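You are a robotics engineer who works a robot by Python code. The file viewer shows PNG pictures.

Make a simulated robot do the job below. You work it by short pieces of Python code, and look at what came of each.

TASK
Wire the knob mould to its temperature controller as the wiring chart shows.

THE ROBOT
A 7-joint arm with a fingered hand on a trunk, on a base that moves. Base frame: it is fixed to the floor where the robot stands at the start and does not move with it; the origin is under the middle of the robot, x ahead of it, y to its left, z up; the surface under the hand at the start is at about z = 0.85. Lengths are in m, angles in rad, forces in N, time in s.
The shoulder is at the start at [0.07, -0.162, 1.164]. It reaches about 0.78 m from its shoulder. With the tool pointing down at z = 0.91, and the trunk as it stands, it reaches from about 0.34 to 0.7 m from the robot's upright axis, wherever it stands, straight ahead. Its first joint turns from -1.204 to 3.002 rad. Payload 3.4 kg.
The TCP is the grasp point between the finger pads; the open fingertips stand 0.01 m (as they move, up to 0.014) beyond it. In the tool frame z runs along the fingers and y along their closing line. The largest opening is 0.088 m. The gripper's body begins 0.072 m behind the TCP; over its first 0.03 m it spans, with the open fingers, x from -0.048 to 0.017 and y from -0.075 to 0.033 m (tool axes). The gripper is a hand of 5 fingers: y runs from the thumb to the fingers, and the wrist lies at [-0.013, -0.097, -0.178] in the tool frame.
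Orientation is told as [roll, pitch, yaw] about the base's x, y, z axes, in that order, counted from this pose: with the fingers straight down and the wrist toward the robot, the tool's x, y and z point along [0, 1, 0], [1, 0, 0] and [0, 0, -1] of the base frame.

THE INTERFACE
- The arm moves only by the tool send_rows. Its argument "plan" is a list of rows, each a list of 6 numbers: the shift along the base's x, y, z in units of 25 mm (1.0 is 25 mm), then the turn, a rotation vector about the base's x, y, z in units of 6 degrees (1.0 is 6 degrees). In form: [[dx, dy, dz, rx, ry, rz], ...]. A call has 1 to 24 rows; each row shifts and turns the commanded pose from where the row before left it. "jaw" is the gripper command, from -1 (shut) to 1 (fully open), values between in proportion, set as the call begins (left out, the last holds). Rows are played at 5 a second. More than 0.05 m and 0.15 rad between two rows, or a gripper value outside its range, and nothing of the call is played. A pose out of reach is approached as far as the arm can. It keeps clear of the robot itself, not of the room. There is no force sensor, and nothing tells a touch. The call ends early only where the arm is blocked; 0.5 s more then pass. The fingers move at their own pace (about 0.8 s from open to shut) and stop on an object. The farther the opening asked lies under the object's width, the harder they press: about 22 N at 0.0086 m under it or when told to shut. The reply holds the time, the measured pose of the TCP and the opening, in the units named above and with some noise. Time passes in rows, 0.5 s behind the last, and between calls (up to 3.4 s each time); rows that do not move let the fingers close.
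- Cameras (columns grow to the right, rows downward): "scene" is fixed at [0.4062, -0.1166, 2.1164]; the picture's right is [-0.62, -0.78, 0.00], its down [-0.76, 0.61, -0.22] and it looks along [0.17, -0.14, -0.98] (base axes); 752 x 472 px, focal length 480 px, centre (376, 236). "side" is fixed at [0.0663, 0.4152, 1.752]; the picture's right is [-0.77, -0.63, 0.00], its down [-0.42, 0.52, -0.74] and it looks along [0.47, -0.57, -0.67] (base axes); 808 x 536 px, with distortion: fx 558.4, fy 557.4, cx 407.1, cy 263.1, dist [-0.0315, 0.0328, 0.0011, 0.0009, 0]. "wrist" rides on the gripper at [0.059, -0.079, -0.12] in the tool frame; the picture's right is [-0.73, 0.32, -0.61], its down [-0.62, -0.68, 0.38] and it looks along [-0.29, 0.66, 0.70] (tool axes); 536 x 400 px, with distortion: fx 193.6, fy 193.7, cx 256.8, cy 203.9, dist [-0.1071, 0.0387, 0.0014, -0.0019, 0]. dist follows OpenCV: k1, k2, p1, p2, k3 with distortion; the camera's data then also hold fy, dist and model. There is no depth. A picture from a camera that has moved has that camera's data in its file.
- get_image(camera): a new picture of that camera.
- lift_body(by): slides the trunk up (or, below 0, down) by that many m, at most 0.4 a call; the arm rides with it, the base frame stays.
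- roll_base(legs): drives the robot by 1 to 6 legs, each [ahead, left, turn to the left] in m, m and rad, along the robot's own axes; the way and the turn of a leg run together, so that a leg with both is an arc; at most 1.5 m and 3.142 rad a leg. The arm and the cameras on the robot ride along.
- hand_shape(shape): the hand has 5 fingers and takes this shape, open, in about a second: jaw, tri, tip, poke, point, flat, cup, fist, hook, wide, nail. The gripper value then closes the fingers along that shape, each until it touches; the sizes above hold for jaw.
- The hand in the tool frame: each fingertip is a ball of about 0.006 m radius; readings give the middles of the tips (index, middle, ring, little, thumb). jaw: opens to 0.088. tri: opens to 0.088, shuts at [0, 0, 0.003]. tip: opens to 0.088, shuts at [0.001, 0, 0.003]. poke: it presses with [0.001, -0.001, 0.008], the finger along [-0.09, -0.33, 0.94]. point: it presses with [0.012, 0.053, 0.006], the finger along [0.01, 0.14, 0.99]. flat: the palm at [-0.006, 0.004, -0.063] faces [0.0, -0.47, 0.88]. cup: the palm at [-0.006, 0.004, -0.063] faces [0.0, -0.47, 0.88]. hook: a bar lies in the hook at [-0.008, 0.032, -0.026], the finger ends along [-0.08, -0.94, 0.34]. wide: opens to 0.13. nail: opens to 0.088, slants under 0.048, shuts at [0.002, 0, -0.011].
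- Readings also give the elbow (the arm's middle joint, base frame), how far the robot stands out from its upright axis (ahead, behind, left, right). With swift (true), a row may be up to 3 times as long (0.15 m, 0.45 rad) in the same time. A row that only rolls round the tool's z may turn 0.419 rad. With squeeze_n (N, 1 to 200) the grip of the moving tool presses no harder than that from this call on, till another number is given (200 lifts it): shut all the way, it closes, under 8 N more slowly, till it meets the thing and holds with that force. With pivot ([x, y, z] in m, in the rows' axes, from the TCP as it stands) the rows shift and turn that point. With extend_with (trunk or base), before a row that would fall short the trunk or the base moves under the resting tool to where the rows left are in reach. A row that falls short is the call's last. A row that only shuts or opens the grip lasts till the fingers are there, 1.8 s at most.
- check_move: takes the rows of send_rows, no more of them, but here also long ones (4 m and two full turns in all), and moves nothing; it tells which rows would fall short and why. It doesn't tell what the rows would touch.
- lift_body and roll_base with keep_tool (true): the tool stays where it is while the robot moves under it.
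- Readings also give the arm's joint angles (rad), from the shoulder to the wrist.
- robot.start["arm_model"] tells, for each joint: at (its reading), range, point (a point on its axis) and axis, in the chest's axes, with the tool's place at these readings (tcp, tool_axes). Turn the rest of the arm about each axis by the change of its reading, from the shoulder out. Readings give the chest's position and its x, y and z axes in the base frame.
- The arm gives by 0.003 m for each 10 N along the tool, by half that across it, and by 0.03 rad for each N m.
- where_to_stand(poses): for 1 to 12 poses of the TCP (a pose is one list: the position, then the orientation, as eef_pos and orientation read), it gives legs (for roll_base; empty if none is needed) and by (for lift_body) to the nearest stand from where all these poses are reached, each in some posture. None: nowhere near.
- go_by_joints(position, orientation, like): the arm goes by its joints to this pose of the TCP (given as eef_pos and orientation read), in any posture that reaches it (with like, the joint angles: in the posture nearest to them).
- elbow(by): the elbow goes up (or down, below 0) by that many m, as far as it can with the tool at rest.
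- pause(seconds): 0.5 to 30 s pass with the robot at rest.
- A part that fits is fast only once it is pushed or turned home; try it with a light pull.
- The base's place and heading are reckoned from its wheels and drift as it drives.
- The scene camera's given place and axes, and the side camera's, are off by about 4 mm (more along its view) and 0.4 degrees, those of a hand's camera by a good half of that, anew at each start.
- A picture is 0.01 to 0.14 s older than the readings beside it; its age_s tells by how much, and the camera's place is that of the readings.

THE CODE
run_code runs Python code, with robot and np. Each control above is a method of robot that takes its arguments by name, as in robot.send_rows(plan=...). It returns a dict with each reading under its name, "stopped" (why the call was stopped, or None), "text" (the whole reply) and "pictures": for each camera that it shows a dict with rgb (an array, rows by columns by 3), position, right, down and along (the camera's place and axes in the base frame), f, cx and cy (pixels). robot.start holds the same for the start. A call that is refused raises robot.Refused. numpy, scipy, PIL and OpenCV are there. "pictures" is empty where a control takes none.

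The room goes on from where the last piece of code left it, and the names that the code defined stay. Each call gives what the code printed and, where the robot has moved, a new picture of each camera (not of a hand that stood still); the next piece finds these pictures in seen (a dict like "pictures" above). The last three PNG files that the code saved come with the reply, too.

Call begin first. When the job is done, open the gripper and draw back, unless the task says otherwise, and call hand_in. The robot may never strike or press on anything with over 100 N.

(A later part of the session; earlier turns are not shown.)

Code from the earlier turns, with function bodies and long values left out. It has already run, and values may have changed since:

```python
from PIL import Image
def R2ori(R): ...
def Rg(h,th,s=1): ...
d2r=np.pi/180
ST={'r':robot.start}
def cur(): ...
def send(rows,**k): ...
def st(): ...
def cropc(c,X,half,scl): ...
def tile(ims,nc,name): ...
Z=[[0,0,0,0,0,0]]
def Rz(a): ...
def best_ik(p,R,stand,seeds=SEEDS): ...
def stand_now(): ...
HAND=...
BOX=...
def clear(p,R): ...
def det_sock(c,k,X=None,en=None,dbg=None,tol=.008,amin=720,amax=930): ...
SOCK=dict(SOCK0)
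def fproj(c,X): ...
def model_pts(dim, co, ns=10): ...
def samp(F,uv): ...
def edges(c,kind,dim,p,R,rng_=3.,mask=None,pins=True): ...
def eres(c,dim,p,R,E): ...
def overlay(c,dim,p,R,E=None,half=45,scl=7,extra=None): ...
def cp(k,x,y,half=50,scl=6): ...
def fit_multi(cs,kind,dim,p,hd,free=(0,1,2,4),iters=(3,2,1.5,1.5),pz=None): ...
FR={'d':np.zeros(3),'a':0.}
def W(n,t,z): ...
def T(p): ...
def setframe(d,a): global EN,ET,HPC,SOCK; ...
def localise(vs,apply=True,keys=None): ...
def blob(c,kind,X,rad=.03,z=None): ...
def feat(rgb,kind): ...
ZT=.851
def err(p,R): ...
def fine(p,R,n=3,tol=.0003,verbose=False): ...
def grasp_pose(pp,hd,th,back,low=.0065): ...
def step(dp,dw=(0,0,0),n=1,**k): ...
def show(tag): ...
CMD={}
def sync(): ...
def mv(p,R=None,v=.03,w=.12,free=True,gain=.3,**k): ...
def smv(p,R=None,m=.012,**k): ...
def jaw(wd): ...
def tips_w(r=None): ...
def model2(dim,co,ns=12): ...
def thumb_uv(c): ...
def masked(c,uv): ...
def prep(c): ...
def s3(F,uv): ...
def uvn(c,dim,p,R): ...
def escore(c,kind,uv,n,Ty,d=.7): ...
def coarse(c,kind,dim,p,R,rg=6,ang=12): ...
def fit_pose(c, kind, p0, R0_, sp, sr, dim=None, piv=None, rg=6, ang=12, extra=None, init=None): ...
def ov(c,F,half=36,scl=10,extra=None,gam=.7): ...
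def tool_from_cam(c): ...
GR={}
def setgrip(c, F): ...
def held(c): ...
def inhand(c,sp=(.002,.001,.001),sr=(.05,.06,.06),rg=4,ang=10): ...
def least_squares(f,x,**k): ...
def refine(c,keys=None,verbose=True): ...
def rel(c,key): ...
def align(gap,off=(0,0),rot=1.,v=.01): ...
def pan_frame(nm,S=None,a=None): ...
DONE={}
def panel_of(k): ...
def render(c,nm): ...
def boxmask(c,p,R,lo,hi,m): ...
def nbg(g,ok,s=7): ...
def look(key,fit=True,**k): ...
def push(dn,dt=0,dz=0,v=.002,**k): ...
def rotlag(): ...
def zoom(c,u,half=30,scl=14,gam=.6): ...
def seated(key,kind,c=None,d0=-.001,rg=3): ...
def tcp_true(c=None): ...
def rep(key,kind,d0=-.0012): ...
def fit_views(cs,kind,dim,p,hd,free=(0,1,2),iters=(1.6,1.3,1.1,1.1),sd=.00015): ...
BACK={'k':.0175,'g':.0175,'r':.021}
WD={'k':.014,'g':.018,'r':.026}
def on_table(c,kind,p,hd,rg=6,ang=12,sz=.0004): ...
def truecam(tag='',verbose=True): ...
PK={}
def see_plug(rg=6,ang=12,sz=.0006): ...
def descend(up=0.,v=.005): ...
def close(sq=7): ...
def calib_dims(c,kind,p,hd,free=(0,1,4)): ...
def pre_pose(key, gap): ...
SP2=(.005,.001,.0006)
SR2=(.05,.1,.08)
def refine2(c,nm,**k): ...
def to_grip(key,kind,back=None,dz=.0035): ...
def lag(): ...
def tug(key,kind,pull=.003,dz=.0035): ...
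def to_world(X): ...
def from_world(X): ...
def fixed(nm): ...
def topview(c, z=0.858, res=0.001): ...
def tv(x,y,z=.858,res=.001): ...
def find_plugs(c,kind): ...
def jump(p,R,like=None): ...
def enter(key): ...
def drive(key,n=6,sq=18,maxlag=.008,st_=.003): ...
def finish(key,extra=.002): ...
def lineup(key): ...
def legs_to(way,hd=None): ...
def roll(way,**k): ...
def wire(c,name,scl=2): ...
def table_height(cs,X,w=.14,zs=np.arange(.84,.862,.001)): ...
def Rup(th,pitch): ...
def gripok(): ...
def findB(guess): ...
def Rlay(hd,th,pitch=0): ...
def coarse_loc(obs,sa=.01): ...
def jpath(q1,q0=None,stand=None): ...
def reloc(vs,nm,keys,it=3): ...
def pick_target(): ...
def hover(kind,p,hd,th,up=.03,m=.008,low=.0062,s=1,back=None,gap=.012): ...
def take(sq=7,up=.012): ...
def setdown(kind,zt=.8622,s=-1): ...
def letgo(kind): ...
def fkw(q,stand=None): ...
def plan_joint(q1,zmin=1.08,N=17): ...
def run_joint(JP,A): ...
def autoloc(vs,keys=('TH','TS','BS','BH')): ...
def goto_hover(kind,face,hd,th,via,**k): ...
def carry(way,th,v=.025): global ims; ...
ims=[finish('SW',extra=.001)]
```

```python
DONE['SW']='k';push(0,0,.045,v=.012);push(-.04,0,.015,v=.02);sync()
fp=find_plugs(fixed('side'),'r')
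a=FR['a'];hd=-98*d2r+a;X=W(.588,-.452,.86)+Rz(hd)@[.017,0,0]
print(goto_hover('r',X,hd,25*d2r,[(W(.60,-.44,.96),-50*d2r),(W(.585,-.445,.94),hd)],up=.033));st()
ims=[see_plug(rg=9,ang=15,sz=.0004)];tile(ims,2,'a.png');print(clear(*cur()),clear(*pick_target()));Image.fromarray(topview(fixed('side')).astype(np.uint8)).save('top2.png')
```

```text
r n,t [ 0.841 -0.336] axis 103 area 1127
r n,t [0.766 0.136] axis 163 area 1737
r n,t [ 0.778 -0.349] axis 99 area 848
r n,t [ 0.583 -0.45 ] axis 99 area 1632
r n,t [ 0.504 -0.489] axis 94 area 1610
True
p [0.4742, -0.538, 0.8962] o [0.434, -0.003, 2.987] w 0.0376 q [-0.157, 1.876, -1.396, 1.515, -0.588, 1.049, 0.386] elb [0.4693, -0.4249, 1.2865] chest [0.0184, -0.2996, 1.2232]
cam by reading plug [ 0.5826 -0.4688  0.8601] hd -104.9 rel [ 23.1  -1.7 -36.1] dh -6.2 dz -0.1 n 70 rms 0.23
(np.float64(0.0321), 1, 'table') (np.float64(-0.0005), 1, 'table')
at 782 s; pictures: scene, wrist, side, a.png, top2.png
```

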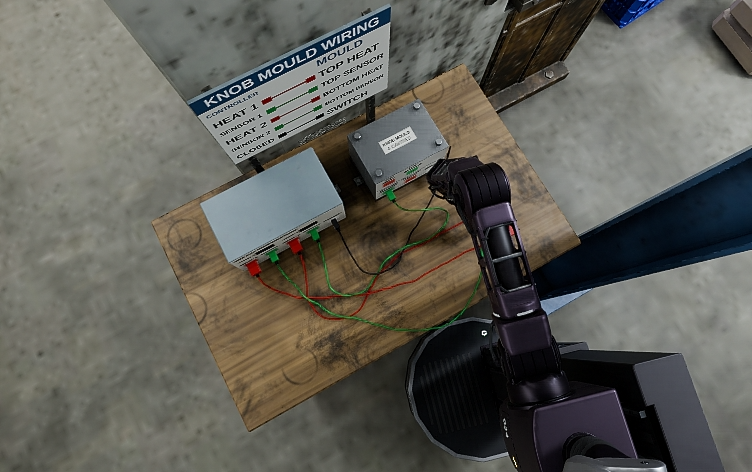

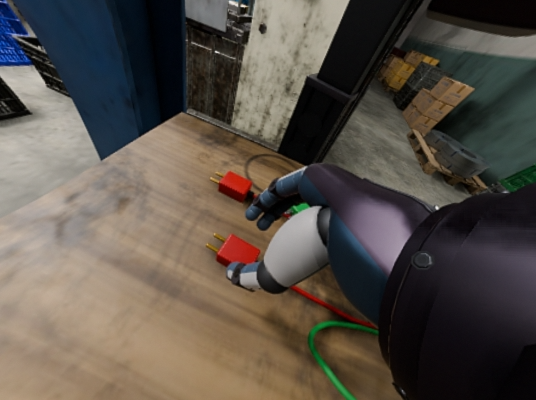

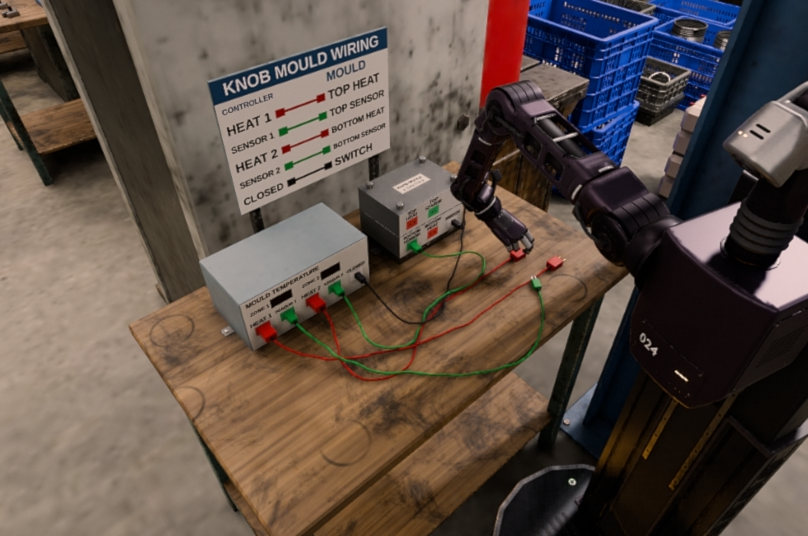

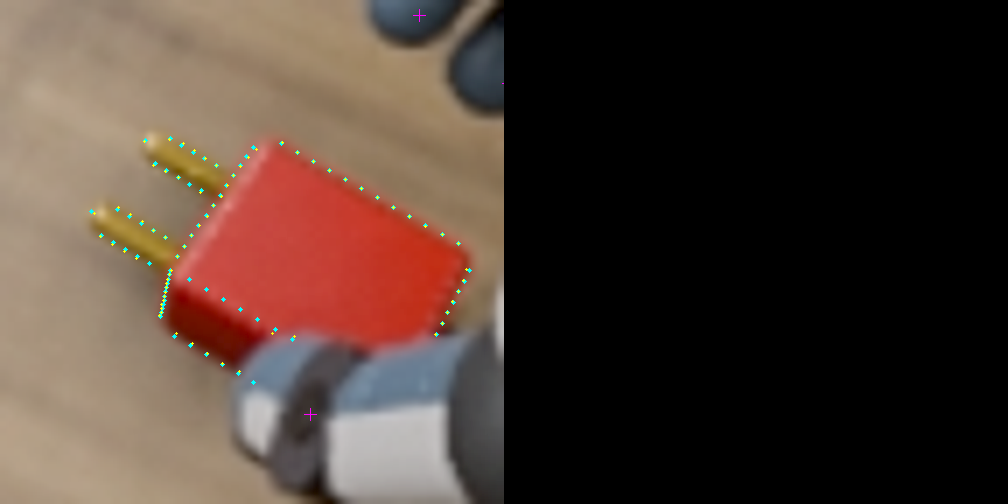

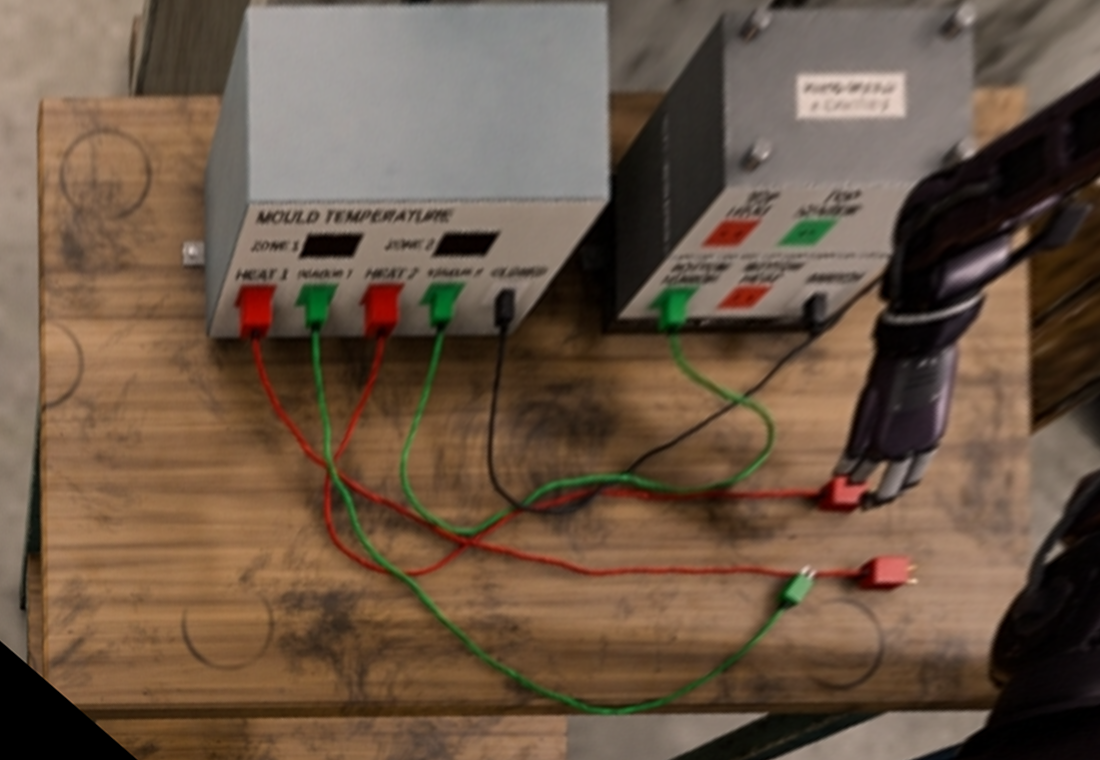

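```python
def boxd(x,k):
    a_,b_=BOX[k];return np.linalg.norm(np.maximum(0,np.maximum(np.array(a_)-x,x-np.array(b_))))
gp,gR=pick_target()
print([(i,round(min(boxd(T(gp+gR@np.array(c)),k) for k in('mould','boltR'))-r,3)) for i,(c,r) in enumerate(HAND)])
b=best_ik(gp,gR,stand_now(),seeds=[np.array(ST['r']['joint angles'])]);_,_,pts=fkw(b[1]);print(np.round(b[1],2),[(np.round(T(p),3).tolist(),round(boxd(T(p),'mould'),3)) for p in pts[3:]])
cd=fixed('side');cropc(cd,W(.7,-.39,1.03),70,6).save('a.png')
```

```text
[(0, np.float64(0.18)), (1, np.float64(0.178)), (2, np.float64(0.142)), (3, np.float64(0.181)), (4, np.float64(0.126)), (5, np.float64(0.156)), (6, np.float64(0.144)), (7, np.float64(0.113)), (8, np.float64(0.105)), (9, np.float64(0.062)), (10, np.float64(0.016)), (11, np.float64(0.052))]
[-0.19  1.75 -1.38  1.38 -0.5   1.08  0.39] [([0.567, -0.339, 1.251], np.float64(0.31)), ([0.622, -0.353, 1.184], np.float64(0.223)), ([0.686, -0.369, 1.019], np.float64(0.066)), ([0.652, -0.385, 0.98], np.float64(0.098))]
at 782 s; pictures: a.png
```

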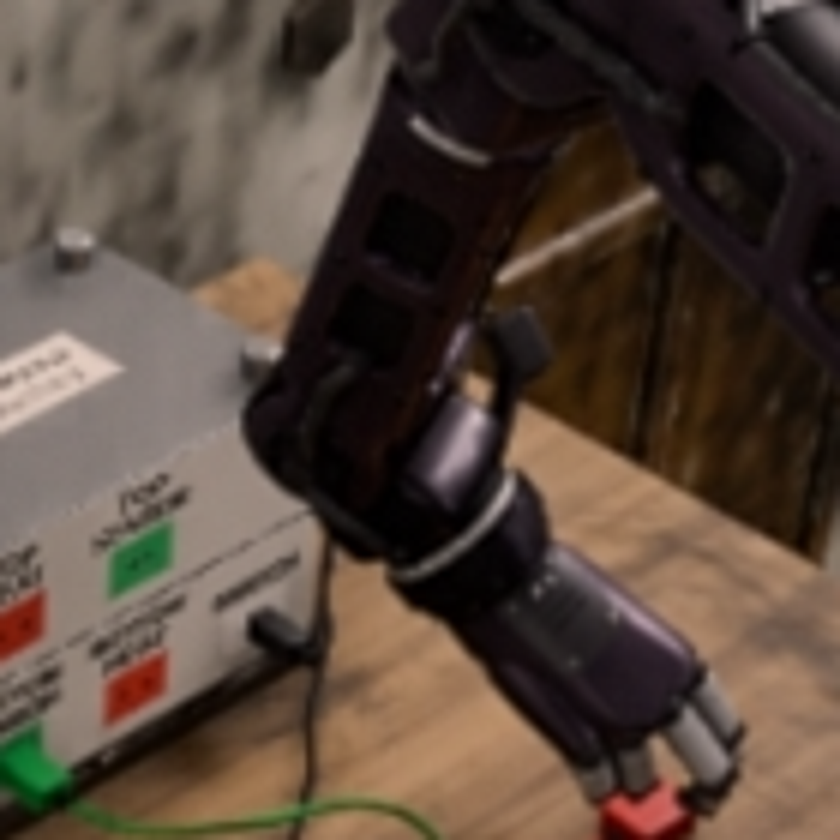

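```python
def pick_target():
    s=PK.get('s',1);R=Rg(PK['hd']+PK.get('dhd',0),PK['th'],s);h=min(np.array([-.0076,0,.0035])@R[2],np.array([.0068,0,.004])@R[2])
    p=PK['p']+Rz(PK['hd'])@[-(PK.get('back') or BACK[PK['kind']]),-.0012*s,0];p[2]=ZT+FR['d'][2]+PK.get('low',.0062)-h;return p,R
PK['dhd']=9*d2r;PK['low']=.0068
descend(.02,v=.006);ims=[see_plug(sz=.0003)];descend(.008);ims.append(see_plug(sz=.0003));print(lag())
gp,gR=pick_target();print(round(boxd(T(gp+gR@np.array(HAND[10][0])),'mould'),3))
tile(ims,2,'a.png');cropc(fixed('scene'),W(.7,-.39,1.03),50,8).save('b.png')
```

```text
cam by reading plug [ 0.5824 -0.468   0.8602] hd -105.3 rel [ 19.1   0.6 -24.3] dh -9.3 dz -0.0 n 64 rms 0.25
cam by reading plug [ 0.5821 -0.4682  0.8602] hd -105.1 rel [ 21.3  -0.2 -11.7] dh -9.1 dz 0.0 n 75 rms 0.22
[-1.  -0.3  0.1]
0.08
at 785 s; pictures: scene, wrist, side, a.png, b.png
```

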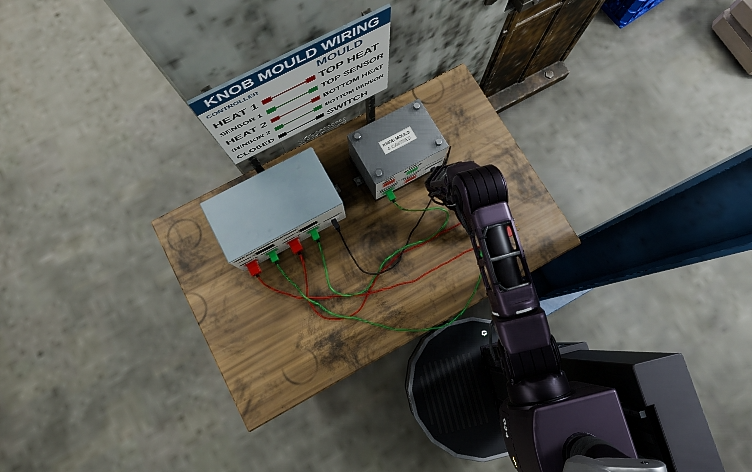

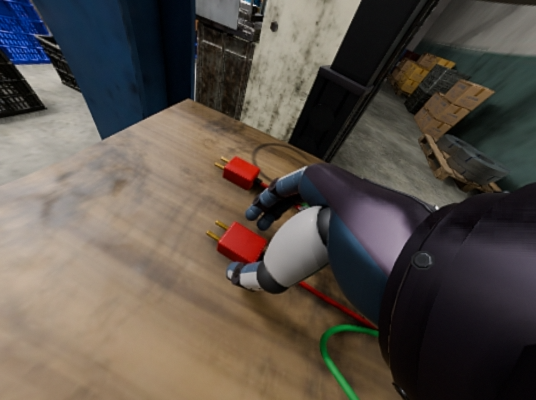

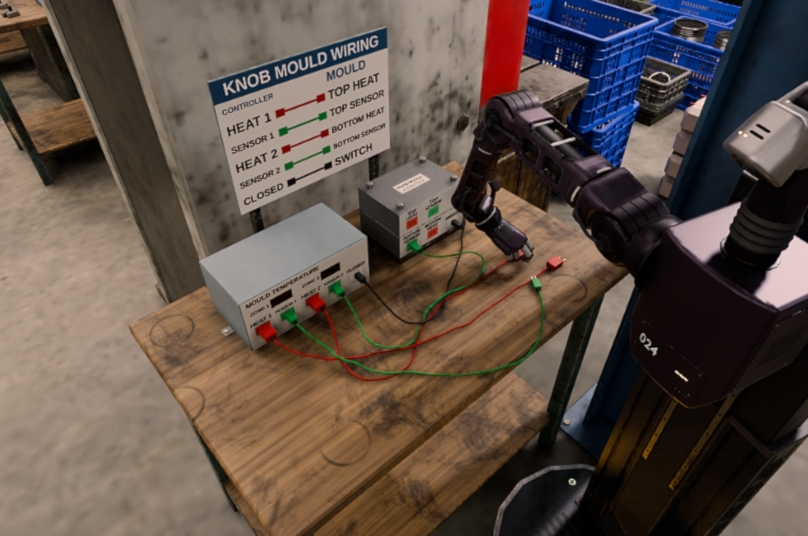

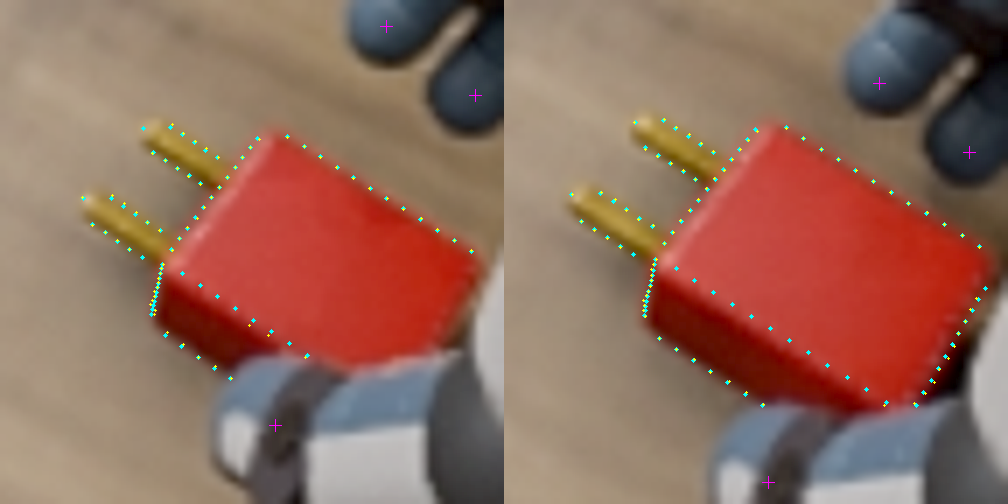

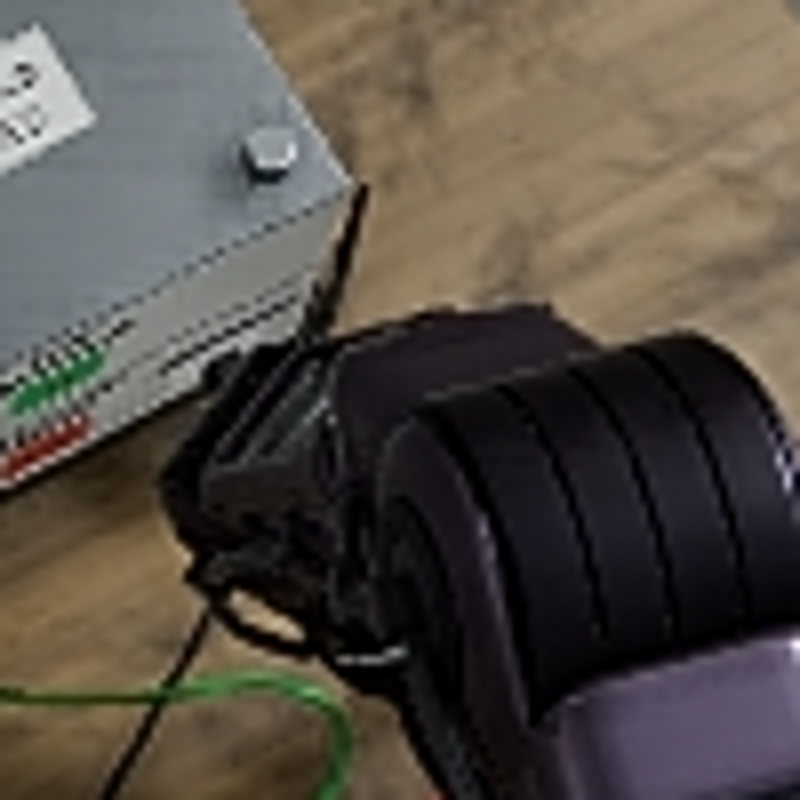

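```python
ims=take(sq=8);PK['dhd']=0;tile(ims,3,'b.png');ims=[]
mv(CMD['p']+Rz(HPC)@[-.005,0,.035],v=.012,free=False)
print(carry([((.57,-.43,.945),-65),((.585,-.385,.955),-32)],25,v=.02))
tile(ims,2,'a.png');Image.fromarray(topview(fixed('side')).astype(np.uint8)).save('top2.png')
```

```text
cam by reading plug [ 0.5826 -0.4687  0.8602] hd -105.3 rel [20.   2.9 -3.8] dh -9.3 dz -0.0 n 68 rms 0.25
cam by reading plug [ 0.5834 -0.4699  0.8598] hd -101.9 rel [21.3  2.6 -4.2] dh -5.9 dz -0.4 n 72 rms 0.27
w 0.0214 [[0.0067, 0.0162, 0.0034], [-0.0074, 0.0153, 0.0043], [-0.0008, -0.0191, 0.0016]]
inhand d(mm) [ 0.2 -0.4 -0.6] rpy [ 1.  -1.3  0.5] sd [0.1 0.3 0.4] [1.3 0.9 0.6] n 72 rms 0.21 w 0.0214 [[0.0067, 0.0162, 0.0034], [-0.0074, 0.0153, 0.0043], [-0.0008, -0.0191, 0.0016]]
inhand d(mm) [-0.1 -0.1 -0.2] rpy [-1.5  1.6  1.4] sd [0.2 0.3 0.5] [1.6 1.1 0.7] n 59 rms 0.32 w 0.0203 [[0.0089, 0.0165, 0.0036], [-0.007, 0.0146, 0.003], [0.0003, -0.0194, 0.0014]]
[ 0.5704 -0.4296  0.9454] [-0.328, 2.149, -1.236, 2.014, -1.091, 0.757, 0.503]
inhand d(mm) [ 0.3 -0.4 -0.5] rpy [ 1.1 -0.4  1.8] sd [0.1 0.3 0.4] [1.1 1.  0.7] n 80 rms 0.28 w 0.0201 [[0.0089, 0.0165, 0.0036], [-0.008, 0.0148, 0.0034], [-0.0005, -0.0194, 0.0013]]
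[ 0.5864 -0.3853  0.9547] [-0.515, 2.267, -1.042, 2.267, -1.766, 0.689, 0.831]
True
at 796 s; pictures: scene, wrist, side, b.png, a.png, top2.png
```

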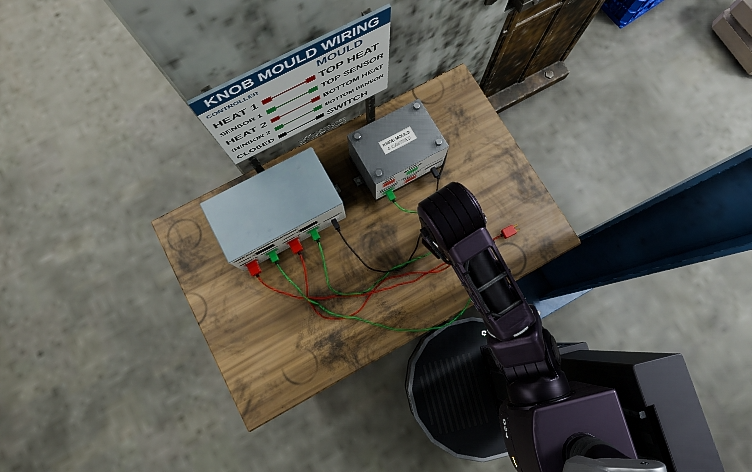

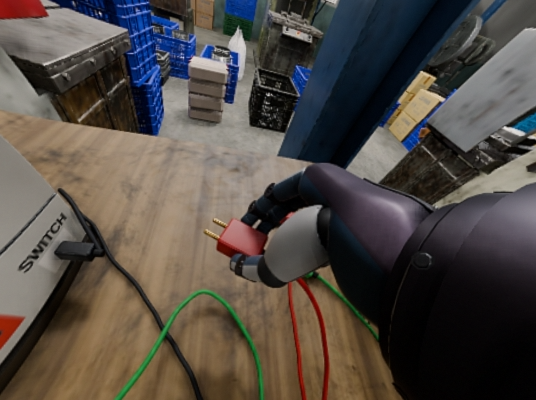

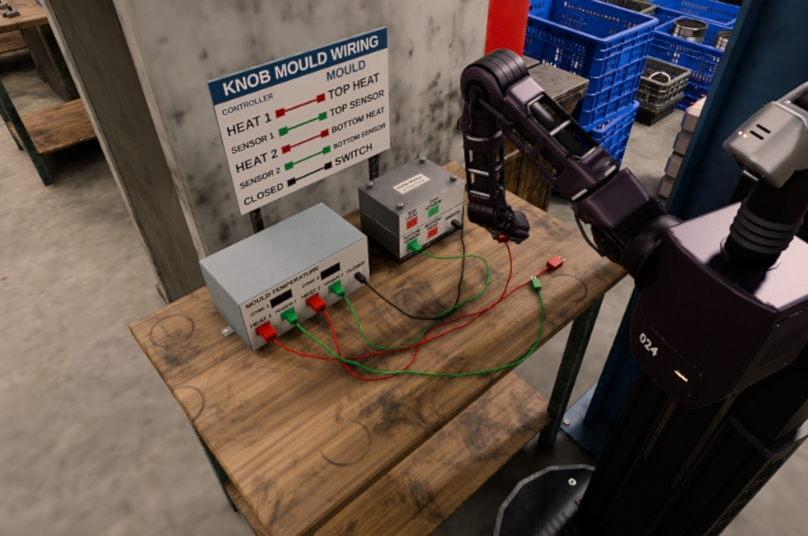

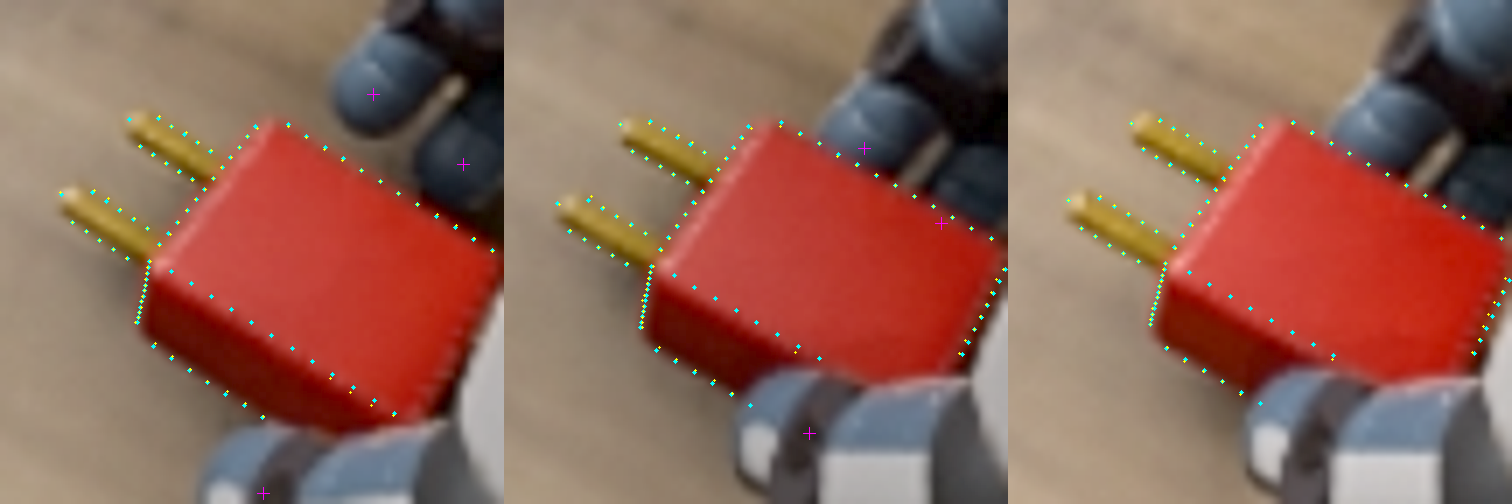

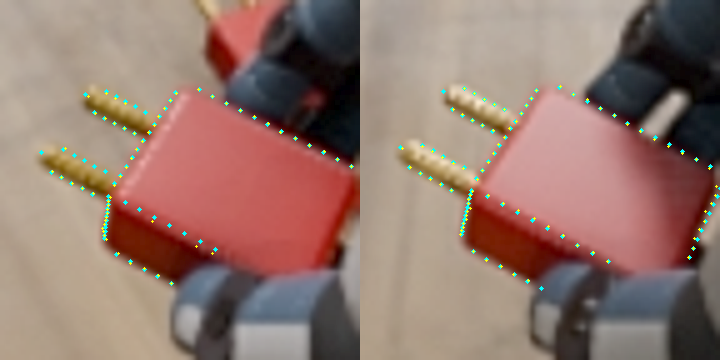

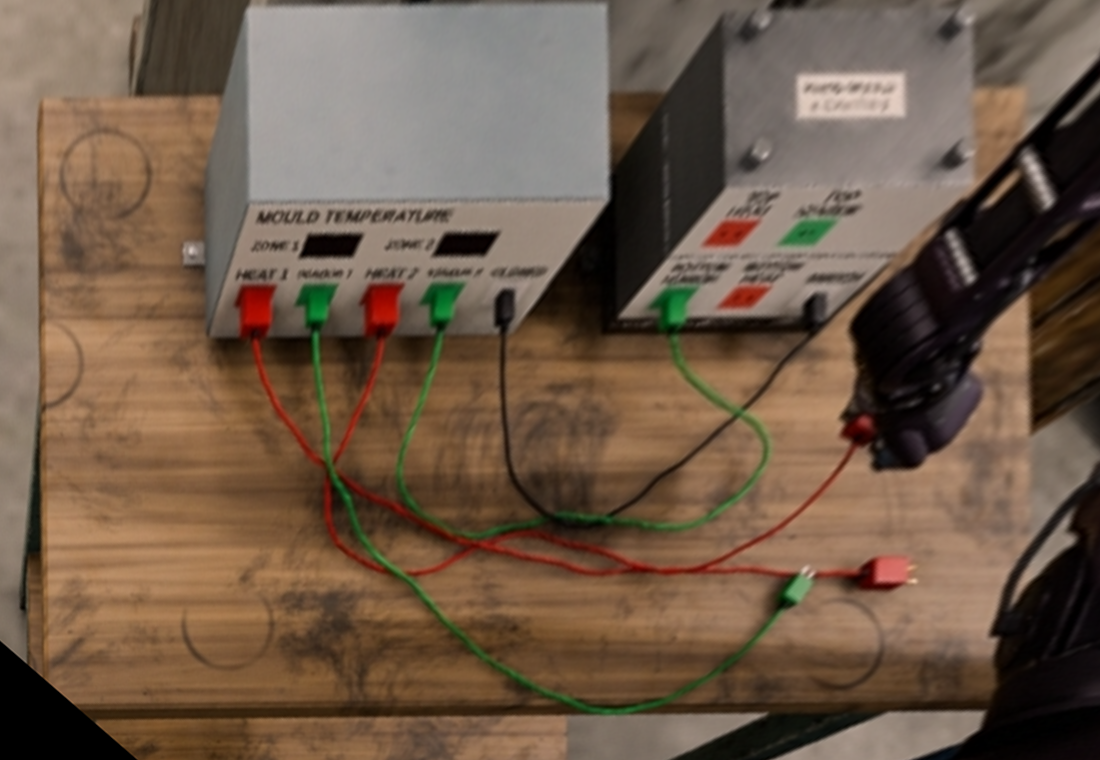

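```python
ims=[]
p,R=pre_pose('BH',.05);gp,gR=pre_pose('BH',-.016);print(T(p),R2ori(R),[(i,round(min(boxd(T(gp+gR@np.array(c)),k) for k in('mould','boltL'))-r,3)) for i,(c,r) in enumerate(HAND)])
assert smv(p+[0,0,.03],R,v=.02,w=.1);print(gripok())
p,R=pre_pose('BH',.035);assert smv(p,R,v=.01)
ims=[i.resize((504,504)) for i in ims[-1:]]+lineup('BH');st();tile(ims,2,'a.png')
```

```text
[ 0.6646 -0.3257  0.8979] [ 0.4259 -0.0166 -1.6761] [(0, np.float64(0.003)), (1, np.float64(0.017)), (2, np.float64(0.013)), (3, np.float64(0.015)), (4, np.float64(0.019)), (5, np.float64(0.042)), (6, np.float64(0.021)), (7, np.float64(0.028)), (8, np.float64(0.033)), (9, np.float64(0.05)), (10, np.float64(0.073)), (11, np.float64(0.012))]
inhand d(mm) [-0.  -0.5 -0.7] rpy [ 1.1 -1.   2.1] sd [0.1 0.2 0.4] [1.4 1.  0.6] n 77 rms 0.29 w 0.0202 [[0.0072, 0.0157, 0.0037], [-0.008, 0.0148, 0.0034], [-0.0005, -0.0194, 0.0013]]
[ 0.6648 -0.3251  0.9272] [-0.606, 2.189, -0.864, 2.096, -2.051, 0.785, 0.668]
True
panel: tcp corr [-0.5  0.2 -0.2] sd [0.02 0.02 0.02] rot [1.3 3.3 0.6] n 28990 s 0.053 corr 0.96
inhand d(mm) [ 0.1 -0.5 -0.8] rpy [ 1.5 -1.1  2.9] sd [0.1 0.2 0.4] [1.1 0.8 0.5] n 78 rms 0.28 w 0.0198 [[0.0072, 0.0157, 0.0037], [-0.0086, 0.015, 0.0044], [-0.0005, -0.0194, 0.0013]]
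tip n,t,z mm [-35.3  -0.9  -0.5] roll,pitch,yaw [ 0.6 -0.3  0.7]
   lag n,t,z [0.5 0.1 0.5]
panel: tcp corr [-0.9  0.  -0.2] sd [0.03 0.02 0.02] rot [ 2.   2.7 -0.5] n 33534 s 0.081 corr 0.96
inhand d(mm) [-0.  -0.1 -0.2] rpy [ 1.8 -1.9  2.2] sd [0.2 0.3 0.5] [1.1 0.8 0.6] n 71 rms 0.38 w 0.0198 [[0.0072, 0.0157, 0.0037], [-0.0086, 0.015, 0.0044], [-0.0005, -0.0194, 0.0013]]
tip n,t,z mm [-14.9   0.7   0.3] roll,pitch,yaw [ 0.  -0.5 -0.6]
   lag n,t,z [-1.2 -1.4  0.6]
panel: tcp corr [-0.4  0.3 -0.7] sd [0.03 0.03 0.03] rot [2.6 2.5 0.4] n 31014 s 0.091 corr 0.96
inhand d(mm) [-0.1 -0.4 -0.7] rpy [1.1 0.3 1.7] sd [0.1 0.3 0.4] [1.2 0.9 0.6] n 75 rms 0.38 w 0.0205 [[0.0074, 0.0161, 0.0035], [-0.0064, 0.0154, 0.0026], [-0.0005, -0.0194, 0.0013]]
tip n,t,z mm [-3.  -1.2 -1.4] roll,pitch,yaw [-0.4  2.2 -1.1]
   lag n,t,z [-0.1  0.7  0.5]
p [0.6205, -0.4452, 0.8981] o [0.405, -0.023, -1.693] w 0.0205 q [-0.698, 2.082, -0.771, 1.826, -1.874, 0.75, 0.41] elb [0.4874, -0.3346, 1.3062] chest [0.0182, -0.2988, 1.221]
at 803 s; pictures: scene, wrist, side, a.png
```

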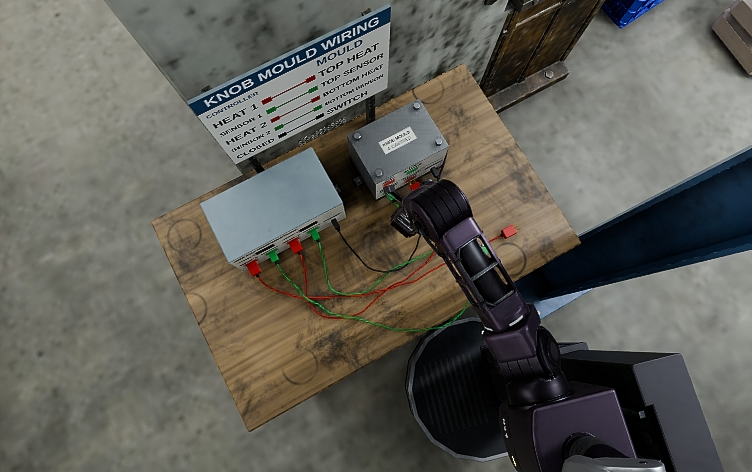

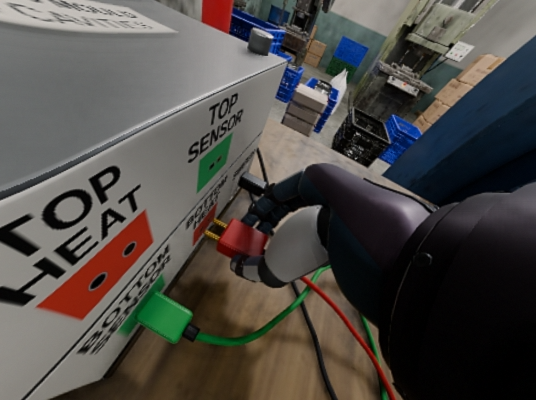

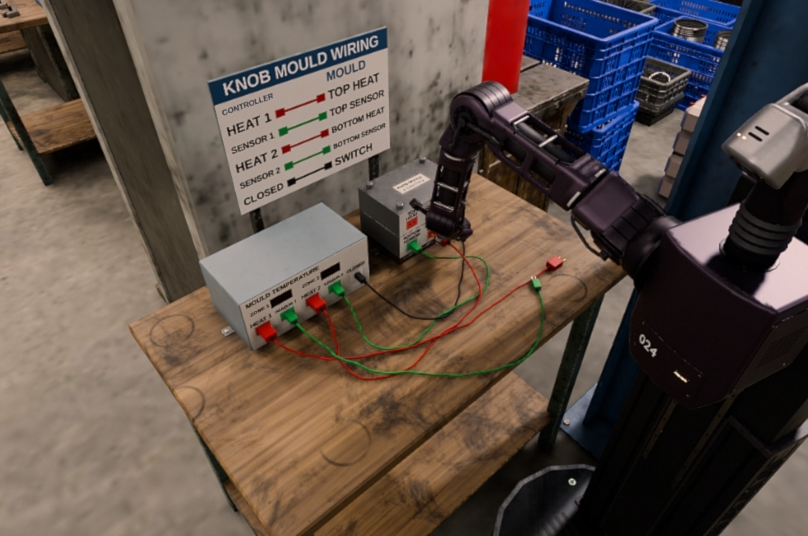

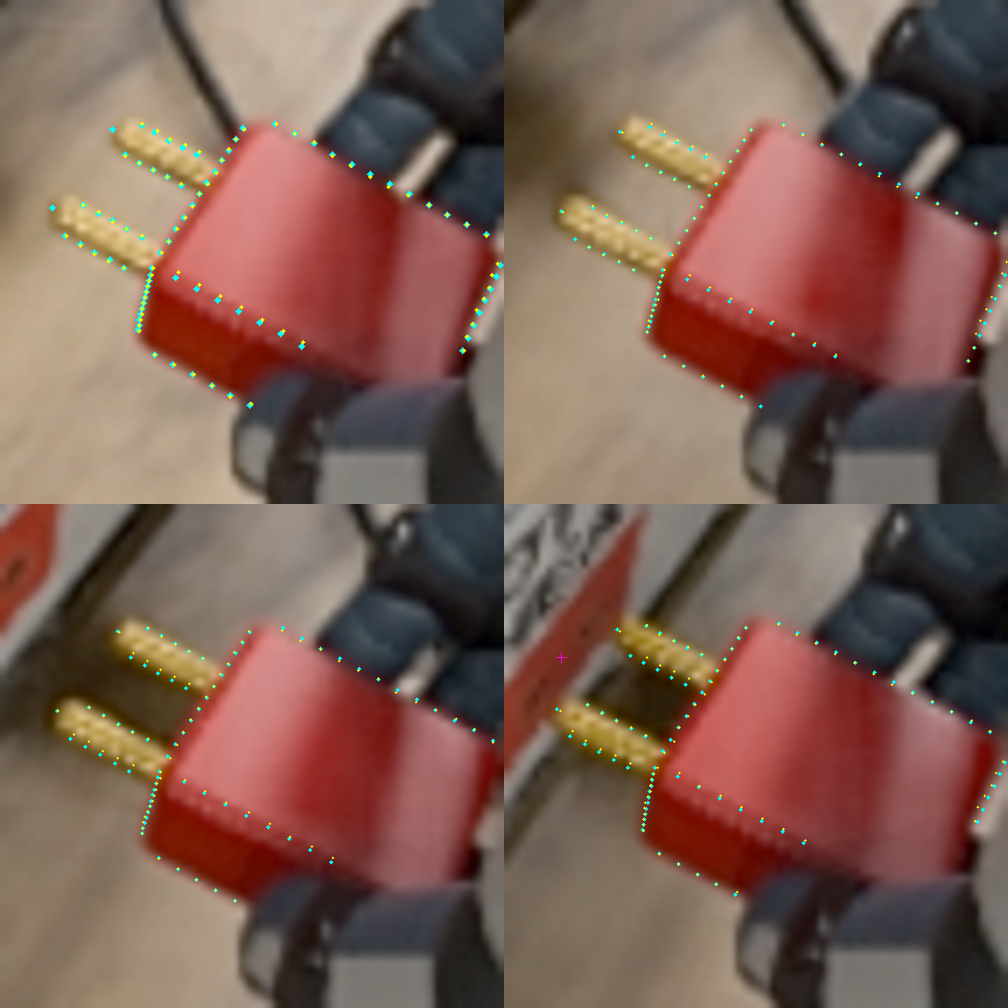

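```python
ims=[enter('BH')]+drive('BH',7);st();tile(ims,4,'a.png');print(np.round(Rz(HPC).T@(cur()[0]-SOCK['BH'])*1000,1))
```

```text
panel: tcp corr [-0.6  0.6  0.5] sd [0.03 0.04 0.04] rot [2.8 2.5 0.5] n 27205 s 0.088 corr 0.96
inhand d(mm) [ 0.1 -0.1 -0.2] rpy [ 1.  -1.1  2.3] sd [0.2 0.3 0.5] [1.4 0.8 0.5] n 69 rms 0.44 w 0.0222 [[0.0074, 0.0161, 0.0035], [-0.0064, 0.0154, 0.0026], [0.001, -0.0195, 0.0017]]
tip n,t,z mm [ 2.4 -0.1  0.6] roll,pitch,yaw [-0.5  0.8 -0.5]
   lag n,t,z [ 0.2 -0.1  0.9]
panel: tcp corr [-0.6  1.1  1. ] sd [0.04 0.04 0.04] rot [ 2.   2.  -0.8] n 25194 s 0.087 corr 0.96
inhand d(mm) [-0.5 -0.4 -0.1] rpy [ 0.9 -1.   4.2] sd [0.2 0.3 0.5] [1.5 0.9 0.6] n 65 rms 0.44 w 0.0191 [[0.0076, 0.0148, 0.0034], [-0.0055, 0.0145, 0.0034], [0.0003, -0.0178, 0.0019]]
tip n,t,z mm [3.8 0.5 1.2] roll,pitch,yaw [-0.5  1.   1.4]
   lag n,t,z [ 1.4 -0.4 -0.3]
panel: tcp corr [ 0.2  1.2 -0.4] sd [0.04 0.04 0.05] rot [ 1.   3.7 -1.3] n 22878 s 0.087 corr 0.96
inhand d(mm) [-0.4 -0.3 -0.1] rpy [ 1.3 -1.2  3.6] sd [0.2 0.3 0.5] [1.5 0.9 0.6] n 67 rms 0.47 w 0.0191 [[0.0076, 0.0148, 0.0034], [-0.0055, 0.0145, 0.0034], [-0.001, -0.0184, 0.0025]]
tip n,t,z mm [7.2 0.3 0.6] roll,pitch,yaw [-0.1  0.7  0.8]
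   lag n,t,z [0.2 2.1 0.4]
panel: tcp corr [0.3 0.4 0.1] sd [0.04 0.04 0.05] rot [ 2.   3.2 -0.7] n 21544 s 0.086 corr 0.96
inhand d(mm) [-0.7 -0.3 -0.1] rpy [ 0.8 -1.7  3.3] sd [0.2 0.3 0.5] [1.5 0.8 0.6] n 63 rms 0.45 w 0.0191 [[0.0076, 0.0148, 0.0034], [-0.0055, 0.0145, 0.0034], [0.0004, -0.0179, 0.0017]]
tip n,t,z mm [8.5 0.2 0.6] roll,pitch,yaw [-0.7  0.4  0.4]
   lag n,t,z [ 2.8  0.7 -0.2]
panel: tcp corr [-0.1  0.3 -0.1] sd [0.04 0.05 0.05] rot [ 1.9  3.8 -1.1] n 19420 s 0.083 corr 0.96
inhand d(mm) [-1.8 -0.3 -0.2] rpy [ 1.  -0.9  3.2] sd [0.2 0.3 0.5] [1.5 0.8 0.6] n 65 rms 0.45 w 0.0192 [[0.0076, 0.0148, 0.0034], [-0.0086, 0.0151, 0.0036], [-0.0008, -0.0181, 0.0016]]
tip n,t,z mm [9.2 0.5 0.6] roll,pitch,yaw [-0.4  1.2  0.3]
   lag n,t,z [ 3.8  0.1 -0.5]
panel: tcp corr [-1.8  0.2 -1.3] sd [0.04 0.05 0.05] rot [3.1 1.8 0.5] n 18926 s 0.084 corr 0.96
inhand d(mm) [-2.3 -0.1 -0.3] rpy [ 1.2 -1.2  2.7] sd [0.2 0.3 0.5] [1.6 0.9 0.6] n 66 rms 0.39 w 0.0192 [[0.0056, 0.015, 0.0031], [-0.0089, 0.0139, 0.0021], [-0.0008, -0.0181, 0.0016]]
tip n,t,z mm [10.  -0.1  0.2] roll,pitch,yaw [-0.3  1.  -0.2]
   lag n,t,z [ 5.5  0.7 -0.6]
panel: tcp corr [ 0.4  0.1 -0. ] sd [0.04 0.06 0.07] rot [ 0.5  2.6 -0.9] n 15552 s 0.081 corr 0.96
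inhand d(mm) [-1.   0.5 -0.1] rpy [-0.6 -5.4  2.4] sd [0.2 0.3 0.5] [1.9 1.3 0.8] n 53 rms 0.43 w 0.0192 [[0.0056, 0.015, 0.0031], [-0.0089, 0.0139, 0.0021], [-0.0008, -0.0181, 0.0016]]
tip n,t,z mm [15.2  0.5  2.3] roll,pitch,yaw [-2.2 -3.3 -0.4]
   lag n,t,z [ 4.4  0.3 -0.2]
p [0.6395, -0.4468, 0.8987] o [0.399, -0.022, -1.695] w 0.0192 q [-0.703, 2.056, -0.754, 1.726, -1.796, 0.742, 0.286] elb [0.4869, -0.3386, 1.3033] chest [0.0161, -0.2977, 1.222]
[-19.4  -2.4   4.5]
at 811 s; pictures: scene, wrist, side, a.png
```

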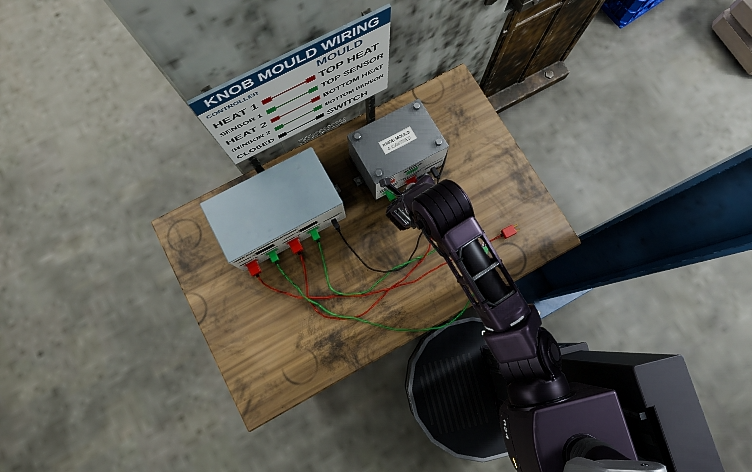

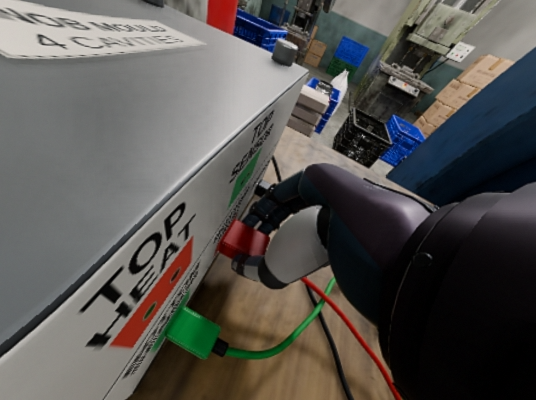

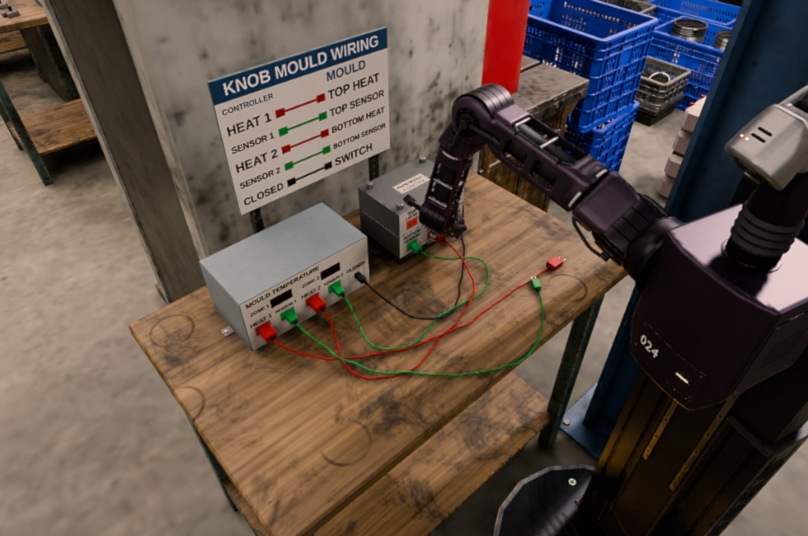

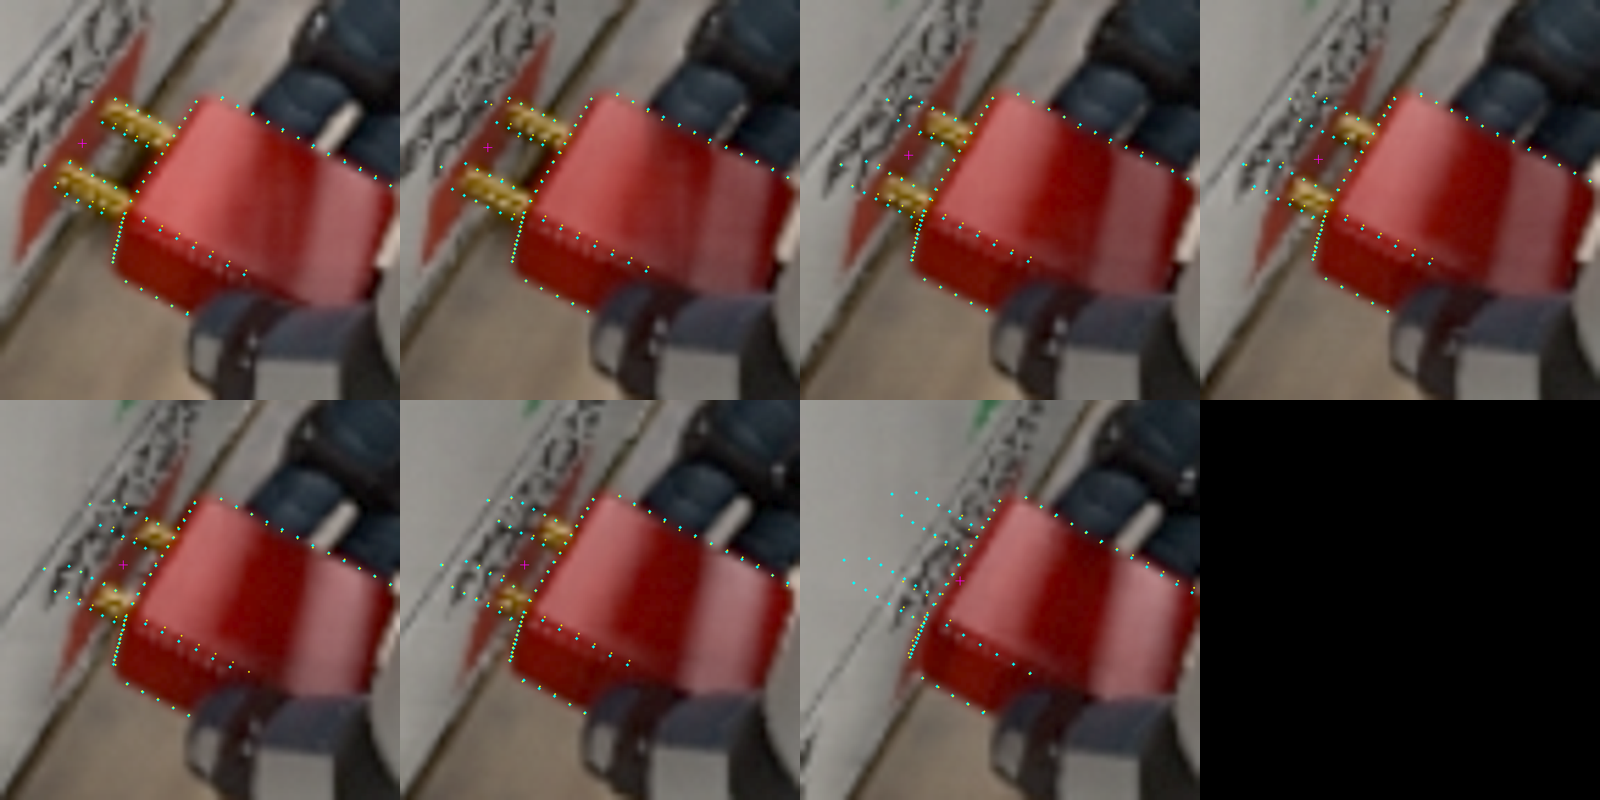

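```python
ims=[finish('BH',extra=.002)];push(-.010,0,.006,v=.006);ims.append(rep('BH','r',-.0005));tile(ims,2,'a.png')
DONE['BH']='r';push(0,0,.045,v=.012);push(-.05,-.03,.02,v=.02);sync()
Image.fromarray(topview(fixed('side')).astype(np.uint8)).save('top2.png')
```

```text
pressed lag [ 5.9  0.2 -0.4]
pull lag [ 1.3  0.5 -1. ] [-0.4  1.2 -0.6]
panel: tcp corr [-0.1 -0.4  1.1] sd [0.03 0.04 0.04] rot [ 2.3  3.9 -0.8] n 27222 s 0.088 corr 0.95
BH face n,t,z [0.4 0.2 0.5] rpy [ 2.1 -2.   0.1] n 67 rms 0.29
   lag [-1.  -0.9 -0.6] tcp [-31.5  -1.6   5.9] w 0.036
panel: tcp corr [-0.1  0.6 -0.3] sd [0.03 0.03 0.03] rot [ 2.2  3.1 -0.8] n 27648 s 0.08 corr 0.96
BH face n,t,z [0.3 0.2 0.3] rpy [ 1.8  0.4 -0.3] n 73 rms 0.23
   lag [-0.8 -0.3 -0.4] tcp [-41.7  -1.2  10.4] w 0.036
at 820 s; pictures: scene, wrist, side, a.png, top2.png
```

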